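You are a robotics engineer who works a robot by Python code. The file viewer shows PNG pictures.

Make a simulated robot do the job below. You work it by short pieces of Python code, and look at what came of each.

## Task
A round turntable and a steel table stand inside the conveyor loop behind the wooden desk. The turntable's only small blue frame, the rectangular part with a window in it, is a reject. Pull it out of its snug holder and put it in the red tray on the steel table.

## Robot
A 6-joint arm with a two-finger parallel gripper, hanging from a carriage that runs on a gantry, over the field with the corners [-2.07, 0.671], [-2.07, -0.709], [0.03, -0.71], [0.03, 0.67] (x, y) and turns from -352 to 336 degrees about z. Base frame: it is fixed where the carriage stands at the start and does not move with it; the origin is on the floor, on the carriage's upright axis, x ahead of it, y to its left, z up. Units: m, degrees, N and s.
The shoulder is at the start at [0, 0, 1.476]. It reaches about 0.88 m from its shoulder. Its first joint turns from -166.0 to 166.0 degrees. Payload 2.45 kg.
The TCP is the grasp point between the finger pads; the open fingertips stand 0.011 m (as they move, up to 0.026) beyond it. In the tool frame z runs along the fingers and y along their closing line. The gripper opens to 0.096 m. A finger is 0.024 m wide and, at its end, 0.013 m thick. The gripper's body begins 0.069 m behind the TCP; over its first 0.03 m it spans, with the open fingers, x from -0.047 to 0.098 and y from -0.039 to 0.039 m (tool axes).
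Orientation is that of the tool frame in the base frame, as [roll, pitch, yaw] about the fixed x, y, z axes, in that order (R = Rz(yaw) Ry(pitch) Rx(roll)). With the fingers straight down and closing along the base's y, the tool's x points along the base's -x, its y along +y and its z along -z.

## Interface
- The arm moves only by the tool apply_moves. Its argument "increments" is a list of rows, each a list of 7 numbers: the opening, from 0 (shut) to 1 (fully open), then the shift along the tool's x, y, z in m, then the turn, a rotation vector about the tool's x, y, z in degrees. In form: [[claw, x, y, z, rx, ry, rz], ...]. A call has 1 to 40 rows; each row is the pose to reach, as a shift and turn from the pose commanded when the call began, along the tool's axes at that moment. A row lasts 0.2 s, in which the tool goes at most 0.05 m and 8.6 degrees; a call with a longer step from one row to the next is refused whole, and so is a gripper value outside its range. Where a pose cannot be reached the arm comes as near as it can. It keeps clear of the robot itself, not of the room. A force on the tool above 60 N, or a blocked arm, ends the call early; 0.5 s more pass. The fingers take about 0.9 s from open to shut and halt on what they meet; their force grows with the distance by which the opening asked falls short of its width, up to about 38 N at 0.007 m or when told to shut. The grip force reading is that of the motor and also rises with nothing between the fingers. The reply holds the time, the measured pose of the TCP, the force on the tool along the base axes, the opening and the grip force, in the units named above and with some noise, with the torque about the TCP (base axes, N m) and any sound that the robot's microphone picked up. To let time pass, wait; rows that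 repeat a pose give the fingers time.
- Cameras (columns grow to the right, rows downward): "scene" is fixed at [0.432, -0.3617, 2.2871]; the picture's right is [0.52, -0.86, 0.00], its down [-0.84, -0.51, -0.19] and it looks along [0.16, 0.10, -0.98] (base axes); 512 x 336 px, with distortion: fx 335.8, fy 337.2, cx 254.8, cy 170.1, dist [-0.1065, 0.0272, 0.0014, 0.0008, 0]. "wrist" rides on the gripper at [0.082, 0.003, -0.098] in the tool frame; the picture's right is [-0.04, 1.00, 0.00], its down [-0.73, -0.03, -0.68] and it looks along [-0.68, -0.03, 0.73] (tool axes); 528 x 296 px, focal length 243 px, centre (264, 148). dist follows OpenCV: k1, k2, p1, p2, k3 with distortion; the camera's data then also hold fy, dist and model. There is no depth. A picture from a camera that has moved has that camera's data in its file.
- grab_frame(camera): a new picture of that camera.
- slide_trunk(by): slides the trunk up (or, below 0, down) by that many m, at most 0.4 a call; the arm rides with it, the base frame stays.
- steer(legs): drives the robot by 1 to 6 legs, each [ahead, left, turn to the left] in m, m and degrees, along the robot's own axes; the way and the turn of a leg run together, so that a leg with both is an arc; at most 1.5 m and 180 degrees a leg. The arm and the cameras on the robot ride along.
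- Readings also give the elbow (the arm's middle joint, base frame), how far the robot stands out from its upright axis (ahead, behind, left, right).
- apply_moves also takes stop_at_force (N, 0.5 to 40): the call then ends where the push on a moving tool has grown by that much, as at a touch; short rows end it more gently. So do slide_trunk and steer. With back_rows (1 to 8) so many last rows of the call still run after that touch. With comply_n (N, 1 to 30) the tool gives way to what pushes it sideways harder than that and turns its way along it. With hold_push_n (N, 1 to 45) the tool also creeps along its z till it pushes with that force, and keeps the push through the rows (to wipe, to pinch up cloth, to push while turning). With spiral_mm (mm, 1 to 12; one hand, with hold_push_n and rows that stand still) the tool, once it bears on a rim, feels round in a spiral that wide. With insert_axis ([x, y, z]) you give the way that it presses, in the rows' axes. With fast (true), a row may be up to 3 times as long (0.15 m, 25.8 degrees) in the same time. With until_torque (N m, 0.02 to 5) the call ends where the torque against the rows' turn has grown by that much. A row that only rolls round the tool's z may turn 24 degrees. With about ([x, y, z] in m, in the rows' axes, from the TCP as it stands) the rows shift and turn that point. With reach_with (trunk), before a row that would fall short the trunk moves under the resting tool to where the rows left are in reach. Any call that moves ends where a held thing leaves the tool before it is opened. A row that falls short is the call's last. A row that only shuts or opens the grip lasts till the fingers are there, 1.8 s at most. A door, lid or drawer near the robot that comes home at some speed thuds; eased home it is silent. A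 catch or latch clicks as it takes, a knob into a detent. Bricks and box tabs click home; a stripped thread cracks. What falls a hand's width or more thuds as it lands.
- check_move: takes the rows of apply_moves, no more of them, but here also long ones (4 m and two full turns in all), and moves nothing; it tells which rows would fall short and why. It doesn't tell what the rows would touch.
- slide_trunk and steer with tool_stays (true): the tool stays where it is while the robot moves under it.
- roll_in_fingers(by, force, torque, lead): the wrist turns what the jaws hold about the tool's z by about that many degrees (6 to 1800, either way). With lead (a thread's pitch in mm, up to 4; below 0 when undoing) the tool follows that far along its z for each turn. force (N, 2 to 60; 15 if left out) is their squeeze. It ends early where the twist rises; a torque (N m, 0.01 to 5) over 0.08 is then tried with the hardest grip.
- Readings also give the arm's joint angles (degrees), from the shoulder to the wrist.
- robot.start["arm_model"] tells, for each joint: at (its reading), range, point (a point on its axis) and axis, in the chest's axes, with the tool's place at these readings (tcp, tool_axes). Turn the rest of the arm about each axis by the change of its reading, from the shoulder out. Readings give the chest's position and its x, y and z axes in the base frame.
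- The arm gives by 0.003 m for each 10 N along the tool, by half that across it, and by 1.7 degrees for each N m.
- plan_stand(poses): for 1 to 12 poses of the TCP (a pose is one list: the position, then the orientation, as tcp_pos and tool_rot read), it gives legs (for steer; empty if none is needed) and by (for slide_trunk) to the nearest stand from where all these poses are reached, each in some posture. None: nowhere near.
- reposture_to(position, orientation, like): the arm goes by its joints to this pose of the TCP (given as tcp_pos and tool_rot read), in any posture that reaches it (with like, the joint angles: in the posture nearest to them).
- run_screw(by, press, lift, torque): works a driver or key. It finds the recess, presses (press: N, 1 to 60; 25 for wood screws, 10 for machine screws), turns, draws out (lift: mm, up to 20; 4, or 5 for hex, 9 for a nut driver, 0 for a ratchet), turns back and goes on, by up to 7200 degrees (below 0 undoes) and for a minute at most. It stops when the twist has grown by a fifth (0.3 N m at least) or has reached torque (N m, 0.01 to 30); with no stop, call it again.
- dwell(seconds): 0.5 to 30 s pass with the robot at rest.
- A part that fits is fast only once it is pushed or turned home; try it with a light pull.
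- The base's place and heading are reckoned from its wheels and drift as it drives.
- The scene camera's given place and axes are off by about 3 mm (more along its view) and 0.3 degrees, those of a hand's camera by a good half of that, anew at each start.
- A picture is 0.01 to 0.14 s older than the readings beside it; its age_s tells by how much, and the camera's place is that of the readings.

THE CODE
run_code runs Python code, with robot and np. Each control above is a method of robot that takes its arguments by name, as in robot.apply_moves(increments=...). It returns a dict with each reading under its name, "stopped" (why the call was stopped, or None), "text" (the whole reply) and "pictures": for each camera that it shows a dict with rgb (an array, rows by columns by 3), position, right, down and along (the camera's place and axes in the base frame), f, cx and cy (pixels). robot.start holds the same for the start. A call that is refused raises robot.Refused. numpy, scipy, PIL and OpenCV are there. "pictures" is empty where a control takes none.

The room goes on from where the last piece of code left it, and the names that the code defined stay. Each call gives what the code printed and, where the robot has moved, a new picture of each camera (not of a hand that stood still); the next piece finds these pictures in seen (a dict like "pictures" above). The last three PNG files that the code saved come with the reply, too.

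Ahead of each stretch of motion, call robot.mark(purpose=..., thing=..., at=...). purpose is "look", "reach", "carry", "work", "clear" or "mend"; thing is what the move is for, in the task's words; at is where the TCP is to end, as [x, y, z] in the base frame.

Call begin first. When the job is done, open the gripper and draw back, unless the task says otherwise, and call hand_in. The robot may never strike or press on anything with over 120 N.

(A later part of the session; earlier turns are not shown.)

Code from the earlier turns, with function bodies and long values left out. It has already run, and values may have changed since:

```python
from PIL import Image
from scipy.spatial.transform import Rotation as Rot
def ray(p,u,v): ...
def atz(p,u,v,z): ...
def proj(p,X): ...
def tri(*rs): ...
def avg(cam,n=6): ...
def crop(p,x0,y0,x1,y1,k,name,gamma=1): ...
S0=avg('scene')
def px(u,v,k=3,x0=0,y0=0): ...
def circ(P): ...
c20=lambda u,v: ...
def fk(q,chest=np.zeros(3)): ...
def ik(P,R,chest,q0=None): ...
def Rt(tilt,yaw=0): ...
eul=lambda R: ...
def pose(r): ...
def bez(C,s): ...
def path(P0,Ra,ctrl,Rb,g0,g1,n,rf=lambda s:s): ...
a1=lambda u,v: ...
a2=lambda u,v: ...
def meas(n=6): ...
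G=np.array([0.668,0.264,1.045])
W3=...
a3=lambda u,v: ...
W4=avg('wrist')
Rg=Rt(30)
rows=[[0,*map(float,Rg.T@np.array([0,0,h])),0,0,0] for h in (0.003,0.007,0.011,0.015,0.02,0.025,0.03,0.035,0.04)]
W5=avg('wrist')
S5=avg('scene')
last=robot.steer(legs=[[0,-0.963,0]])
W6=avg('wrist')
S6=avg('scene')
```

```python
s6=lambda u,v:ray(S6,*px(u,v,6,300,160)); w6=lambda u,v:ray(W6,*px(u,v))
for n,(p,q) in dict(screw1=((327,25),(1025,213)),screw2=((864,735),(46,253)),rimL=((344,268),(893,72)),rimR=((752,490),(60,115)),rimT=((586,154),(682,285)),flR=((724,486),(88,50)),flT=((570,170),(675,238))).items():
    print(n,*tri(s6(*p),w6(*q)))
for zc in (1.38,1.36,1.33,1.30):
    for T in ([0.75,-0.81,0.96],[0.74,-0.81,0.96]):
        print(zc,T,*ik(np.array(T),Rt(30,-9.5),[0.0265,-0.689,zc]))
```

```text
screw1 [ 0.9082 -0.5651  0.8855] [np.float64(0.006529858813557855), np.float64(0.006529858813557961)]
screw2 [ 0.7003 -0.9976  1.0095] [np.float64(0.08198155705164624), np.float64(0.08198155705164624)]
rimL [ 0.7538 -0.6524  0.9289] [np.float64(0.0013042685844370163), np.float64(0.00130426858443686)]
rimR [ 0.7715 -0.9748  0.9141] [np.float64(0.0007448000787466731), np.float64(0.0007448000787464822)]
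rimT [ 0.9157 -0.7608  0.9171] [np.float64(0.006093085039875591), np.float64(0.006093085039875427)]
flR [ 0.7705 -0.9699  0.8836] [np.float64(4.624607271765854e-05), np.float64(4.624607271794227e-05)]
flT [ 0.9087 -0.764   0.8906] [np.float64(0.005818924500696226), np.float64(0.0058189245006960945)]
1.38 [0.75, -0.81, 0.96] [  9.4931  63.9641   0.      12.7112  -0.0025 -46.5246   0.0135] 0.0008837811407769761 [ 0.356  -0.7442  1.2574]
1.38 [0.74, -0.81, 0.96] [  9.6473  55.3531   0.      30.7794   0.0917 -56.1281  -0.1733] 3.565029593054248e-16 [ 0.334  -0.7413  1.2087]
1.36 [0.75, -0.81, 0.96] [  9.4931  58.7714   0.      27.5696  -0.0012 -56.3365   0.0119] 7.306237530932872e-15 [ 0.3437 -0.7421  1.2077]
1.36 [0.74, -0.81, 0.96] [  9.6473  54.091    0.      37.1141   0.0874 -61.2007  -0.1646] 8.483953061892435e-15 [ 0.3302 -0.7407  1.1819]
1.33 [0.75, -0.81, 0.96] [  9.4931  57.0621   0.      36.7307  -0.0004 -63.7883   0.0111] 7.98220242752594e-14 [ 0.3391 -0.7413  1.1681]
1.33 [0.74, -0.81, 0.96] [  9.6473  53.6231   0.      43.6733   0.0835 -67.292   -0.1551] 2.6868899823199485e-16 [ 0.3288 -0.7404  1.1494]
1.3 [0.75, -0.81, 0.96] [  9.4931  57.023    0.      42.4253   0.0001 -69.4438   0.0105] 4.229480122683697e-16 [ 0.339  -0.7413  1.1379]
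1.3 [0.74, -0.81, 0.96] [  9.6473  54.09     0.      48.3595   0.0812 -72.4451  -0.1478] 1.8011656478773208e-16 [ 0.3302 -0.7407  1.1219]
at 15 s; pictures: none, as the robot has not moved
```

```python
P,R=pose(last)
rows,ps=path(P,Rt(30),[[0.75,-0.812,1.09]],Rt(30,-9.6),0,0,7)
ck=robot.check_move(increments=rows)['text'];print(ck)
if 'every row' in ck:
    robot.mark(purpose="carry",thing="small blue frame",at=[0.75,-0.812,0.98])
    last=robot.apply_moves(increments=rows);print(last['text'])
    if last['stopped'] is None:
        W7=avg('wrist')
        last=robot.slide_trunk(by=-0.108);print(last['text'])
        W8=avg('wrist')
        Image.fromarray(W7['rgb']).resize((1584,888),Image.BICUBIC).save('a.png')
        Image.fromarray(W8['rgb']).resize((1584,888),Image.BICUBIC).save('b.png')
```

```text
every row is in reach
time: 17.3
tcp_pos: [0.7498, -0.8121, 1.0896]
tool_rot: [179.9, 29.7, 170.5]
wrist_force: [0.1, 0.0, -0.2]
wrist_torque: [-0.02, -0.01, 0.01]
grip_width: 0.0239
gripper_force: 38.4
joint angles: [9.7, 57.5, 0.0, 32.7, 0.2, -60.5, -0.3]
elbow: [0.3396, -0.7441, 1.3173]
joints allow a turn about the tool's z of: [170.0, -170.0]
trunk travel left (down, up): [-0.43, 0.172]
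robot x, y, heading: [0.0267, -0.6907, -0.1]
stands out: [0.749, 0.094, 0.101, 0.156]
chest position: [0.0264, -0.6892, 1.4757]
chest axes: [[1.0, 0.0001, -0.0001], [-0.0001, 1.0, 0.0], [0.0001, 0.0, 1.0]]
time: 19.1
tcp_pos: [0.75, -0.8119, 0.9825]
tool_rot: [179.9, 29.7, 170.4]
wrist_force: [-0.8, 0.0, -0.1]
wrist_torque: [0.01, 0.01, 0.0]
grip_width: 0.0239
gripper_force: 37.9
joint angles: [9.7, 57.6, 0.0, 32.8, 0.3, -60.6, -0.3]
elbow: [0.3409, -0.7458, 1.2099]
trunk travel left (down, up): [-0.322, 0.28]
robot x, y, heading: [0.0267, -0.6907, -0.1]
stands out: [0.749, 0.094, 0.101, 0.156]
chest position: [0.0276, -0.6886, 1.3675]
chest axes: [[1.0, 0.0, 0.0], [0.0, 1.0, 0.0], [0.0, 0.0, 1.0]]
at 19 s; pictures: scene, wrist, a.png, b.png
```

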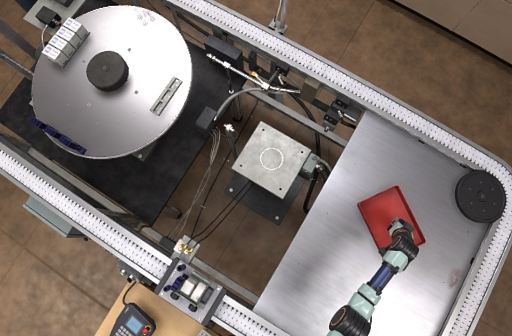

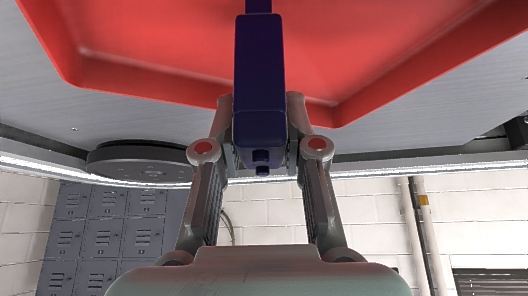

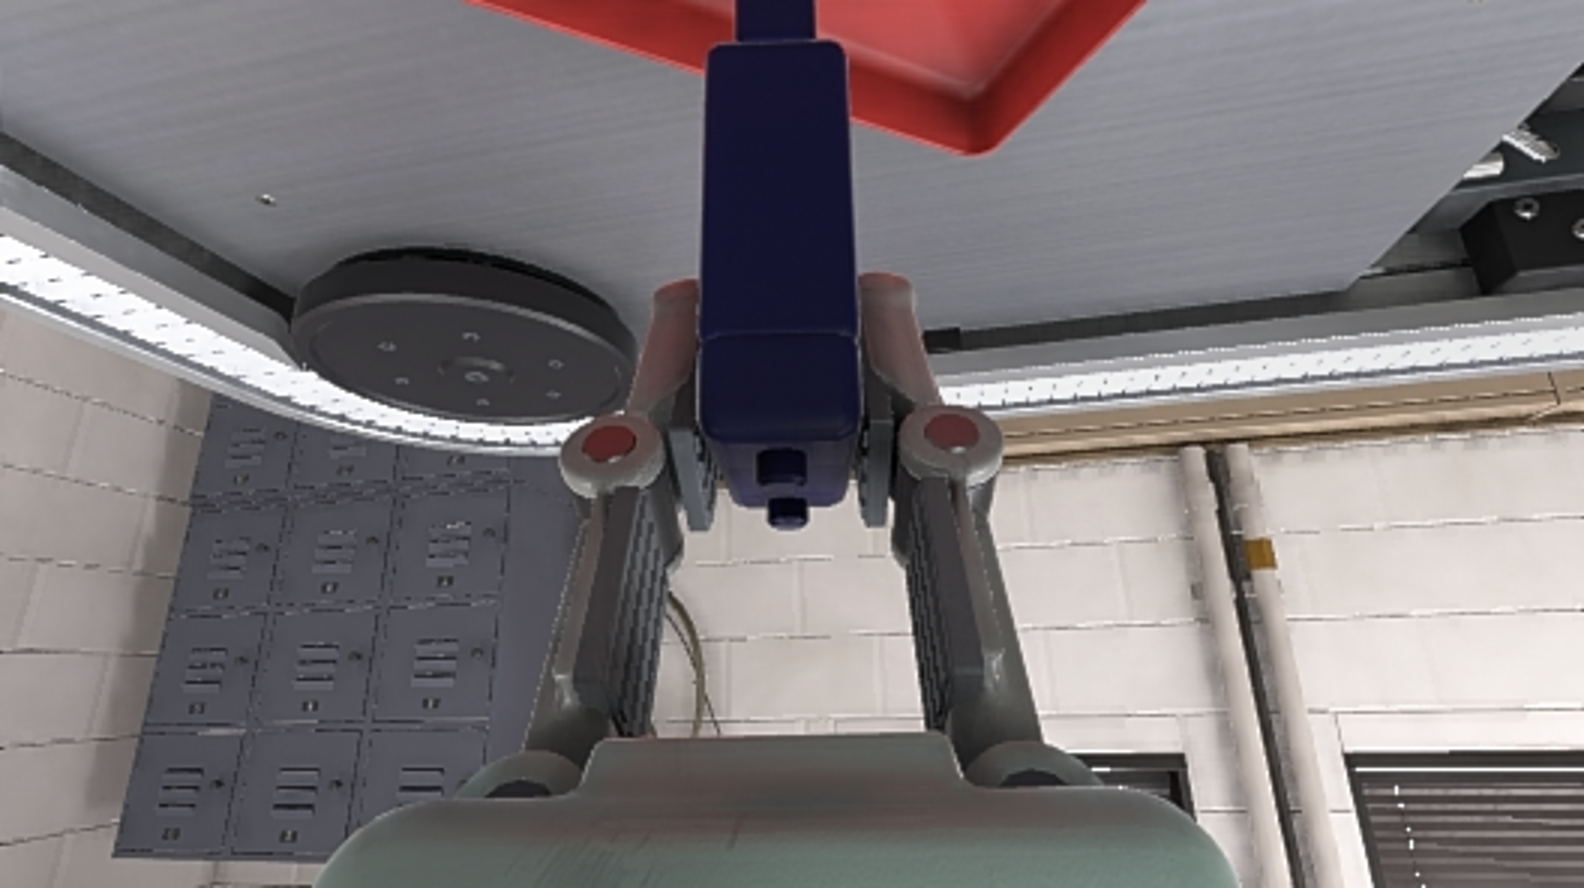

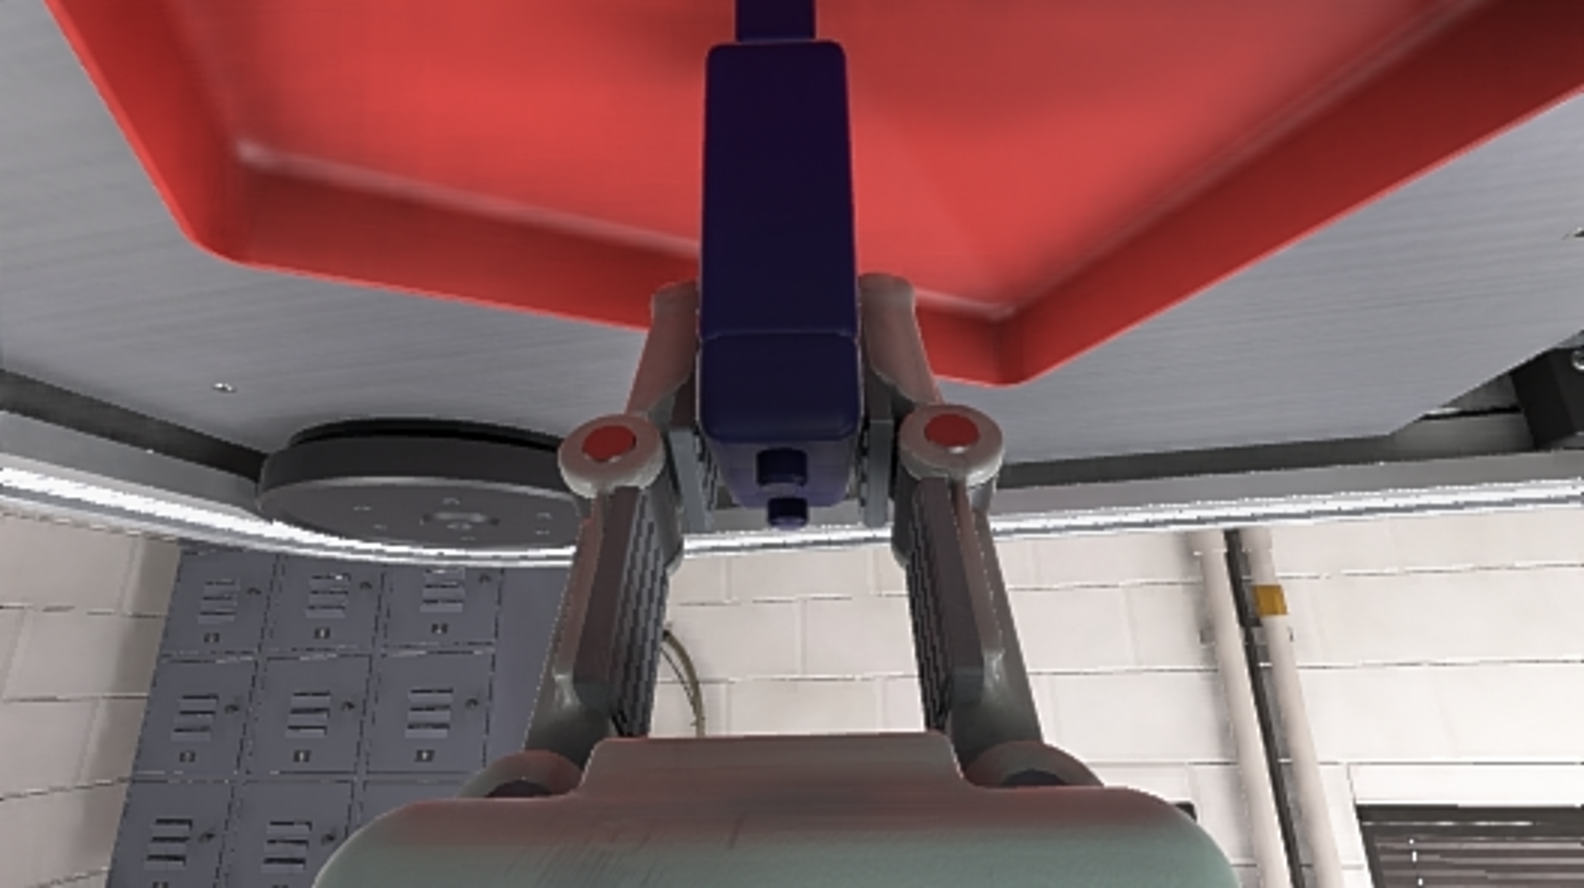

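```python
print(tri(w6(675,238),ray(W7,*px(970,95)),ray(W8,*px(1000,315))))
print(tri(w6(88,50),ray(W8,*px(246,152))))
print(tri(w6(46,253),ray(W7,*px(265,200)),ray(W8,*px(222,387))))
rows=[[0,*map(float,Rg.T@np.array([0,0,-h])),0,0,0] for h in [0.005,0.009]+list(np.arange(0.012,0.033,0.002))]
ck=robot.check_move(increments=rows)['text'];print(ck)
if 'every row' in ck:
    robot.mark(purpose="carry",thing="small blue frame",at=[0.75,-0.812,0.962])
    last=robot.apply_moves(increments=rows,stop_at_force=3);print(last['text'])
```

```text
(array([ 0.9027, -0.758 ,  0.8928]), [np.float64(0.0007761933759396648), np.float64(0.0015276805540958133), np.float64(0.0008130191503099511)])
(array([ 0.7647, -0.9638,  0.889 ]), [np.float64(0.0008339449222623623), np.float64(0.0008339449222623833)])
(array([ 0.9023, -1.1254,  0.8868]), [np.float64(0.0016697314186933493), np.float64(0.0012675130912467112), np.float64(0.000424977240667171)])
every row is in reach
time: 21.0
tcp_pos: [0.75, -0.8124, 0.9678]
tool_rot: [179.9, 29.7, 170.4]
wrist_force: [0.3, 0.0, -0.5]
wrist_torque: [0.02, -0.02, 0.01]
grip_width: 0.0239
gripper_force: 37.9
joint angles: [9.7, 58.8, 0.0, 27.4, 0.3, -56.4, -0.3]
elbow: [0.3455, -0.7421, 1.2163]
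joints allow a turn about the tool's z of: [170.0, -170.0]
trunk travel left (down, up): [-0.322, 0.28]
robot x, y, heading: [0.0267, -0.6907, -0.1]
stands out: [0.749, 0.094, 0.101, 0.156]
chest position: [0.0276, -0.6886, 1.3674]
chest axes: [[1.0, 0.0, 0.0], [0.0, 1.0, 0.0], [0.0, 0.0, 1.0]]
stopped in row 7: the force on the tool changed by as much as was asked; the commanded pose now lies on the row's line, as far along as the tool got
at 21 s; pictures: scene, wrist
```

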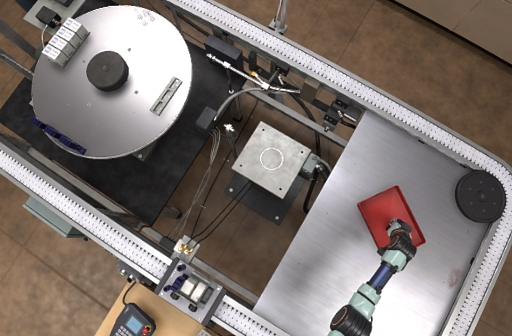

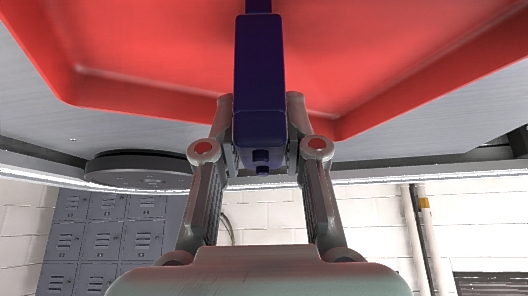

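```python
robot.mark(purpose="clear",thing="small blue frame",at=[0.75,-0.812,0.967])
d=list(map(float,Rg.T@np.array([0,0,-0.0005])))
last=robot.apply_moves(increments=[[g,*d,0,0,0] for g in (0.24,0.31,0.42,0.6)]);print(last['text'])
```

```text
time: 22.5
tcp_pos: [0.7488, -0.8115, 0.9654]
tool_rot: [179.9, 29.7, 170.4]
wrist_force: [0.5, 0.1, -0.7]
mean force: [-0.12, 0.16, -0.01]
wrist_torque: [0.0, -0.06, 0.0]
grip_width: 0.0578
gripper_force: 0.1
joint angles: [9.6, 58.5, 0.0, 27.9, 0.2, -56.6, -0.2]
elbow: [0.3414, -0.7453, 1.2142]
joints allow a turn about the tool's z of: [170.0, -170.0]
trunk travel left (down, up): [-0.322, 0.28]
robot x, y, heading: [0.0267, -0.6907, -0.1]
stands out: [0.75, 0.094, 0.101, 0.17]
chest position: [0.0276, -0.6886, 1.3675]
chest axes: [[1.0, 0.0, 0.0], [0.0, 1.0, 0.0], [0.0, 0.0, 1.0]]
at 23 s; pictures: scene, wrist
```

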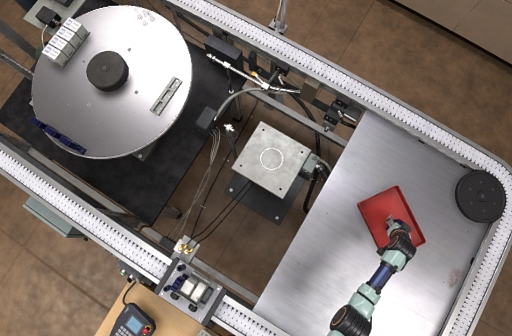

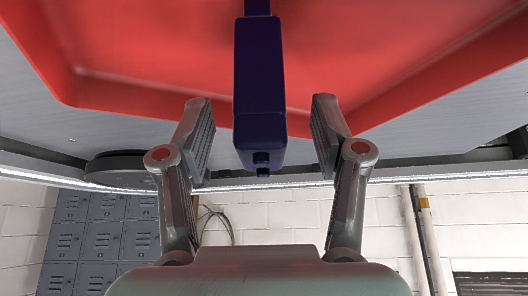

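```python
P,R=pose(last);Rp=Rt(30,-9.6)
back=Rot.from_euler('z',-9.6,degrees=True).apply([-1,0,0])
E=P+0.13*back+[0,0,0.11]
rows,ps=path(P,Rp,[P+0.045*back+[0,0,0.07],E],Rp,0.6,1,7)
ck=robot.check_move(increments=rows)['text'];print(ck,ik(E,Rp,last['chest position']))
if 'every row' in ck:
    rows=[[min(1.0,r[0])]+r[1:] for r in rows]
    robot.mark(purpose="clear",thing="small blue frame",at=E.tolist())
    last=robot.apply_moves(increments=rows);print(last['text'])
    W9=avg('wrist');S9=avg('scene')
    Image.fromarray(W9['rgb'][::-1,::-1]).resize((1584,888),Image.BICUBIC).save('a.png')
    Image.fromarray(S9['rgb']).resize((1536,1008),Image.BICUBIC).save('b.png')
    Image.fromarray(np.clip(3*np.abs(S9['rgb'].astype(int)-S0['rgb']),0,255).astype(np.uint8)).resize((1024,672)).save('c.png')
```

```text
every row is in reach (array([  9.7061,  35.3237,   0.    ,  94.6726,   0.059 , -99.9919,
        -0.0798]), np.float64(7.10243867199439e-14), array([ 0.2587, -0.7282,  1.0998]))
time: 24.3
tcp_pos: [0.6208, -0.7896, 1.0771]
tool_rot: [179.7, 30.1, 170.3]
wrist_force: [-0.2, 0.3, 1.0]
wrist_torque: [0.02, -0.02, -0.02]
grip_width: 0.096
gripper_force: 0.0
joint angles: [9.8, 35.4, 0.0, 94.7, 0.4, -99.9, -0.1]
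elbow: [0.2604, -0.7275, 1.102]
joints allow a turn about the tool's z of: [170.0, -170.0]
trunk travel left (down, up): [-0.322, 0.28]
robot x, y, heading: [0.0267, -0.6907, -0.1]
stands out: [0.619, 0.094, 0.101, 0.168]
chest position: [0.0275, -0.6886, 1.3675]
chest axes: [[1.0, 0.0, -0.0001], [0.0, 1.0, 0.0], [0.0001, 0.0, 1.0]]
at 24 s; pictures: scene, wrist, a.png, b.png, c.png
```

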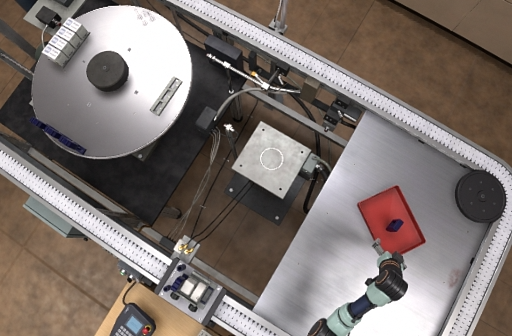

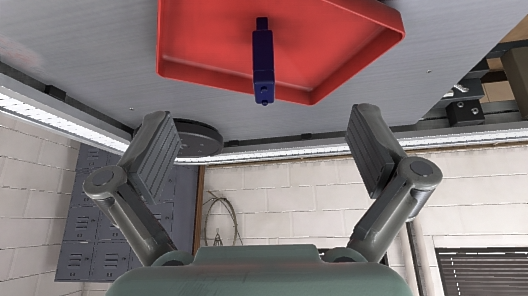

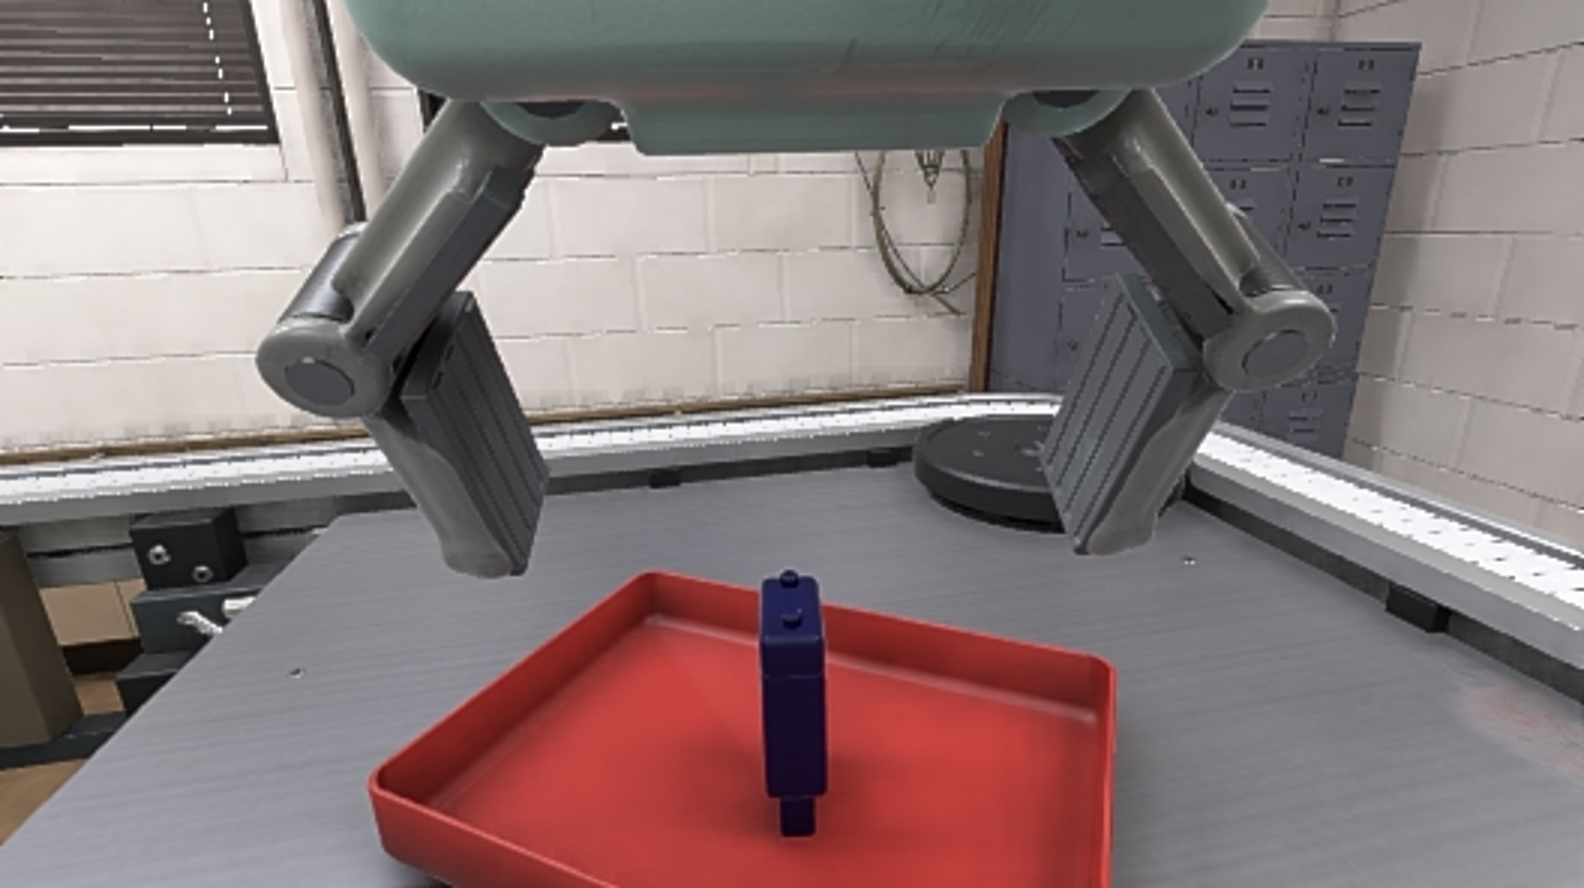

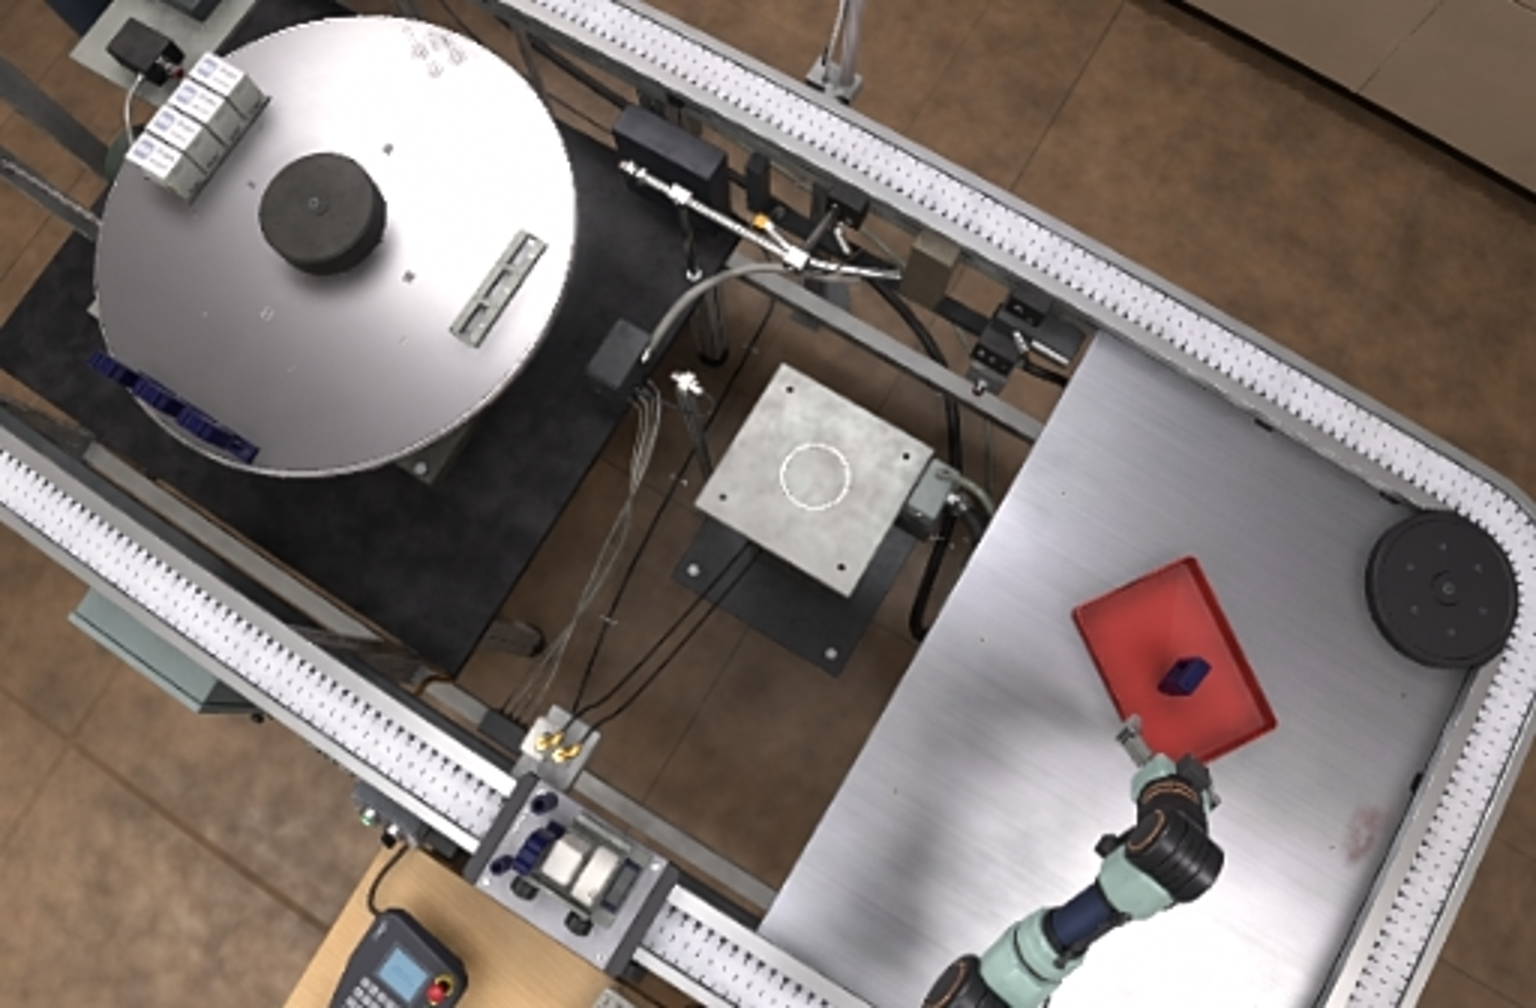

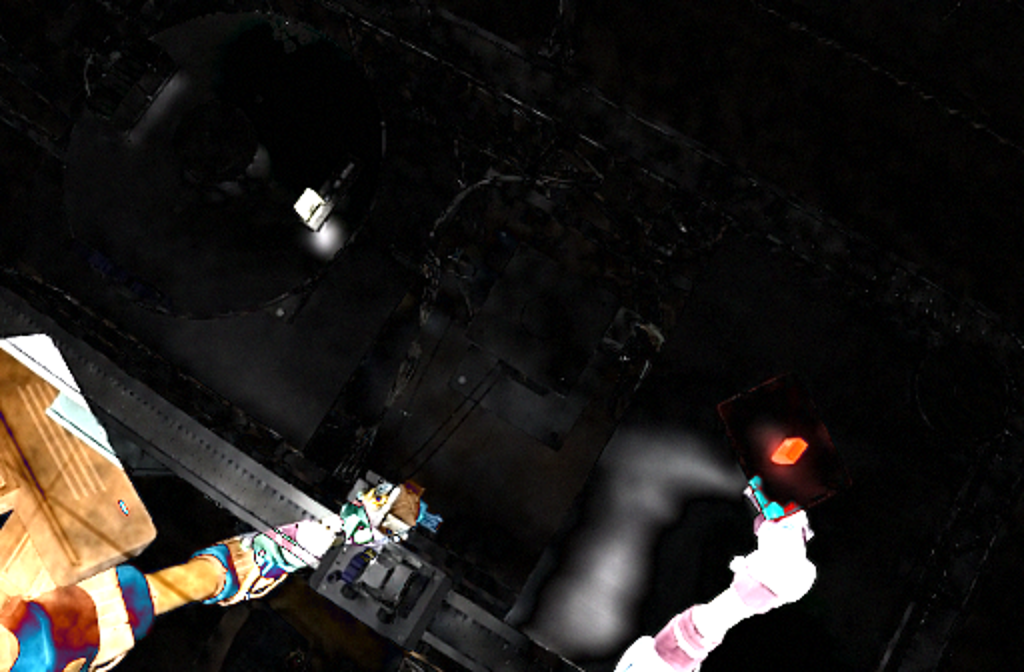

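Request:
hand_in()

```text
Handed in.
```

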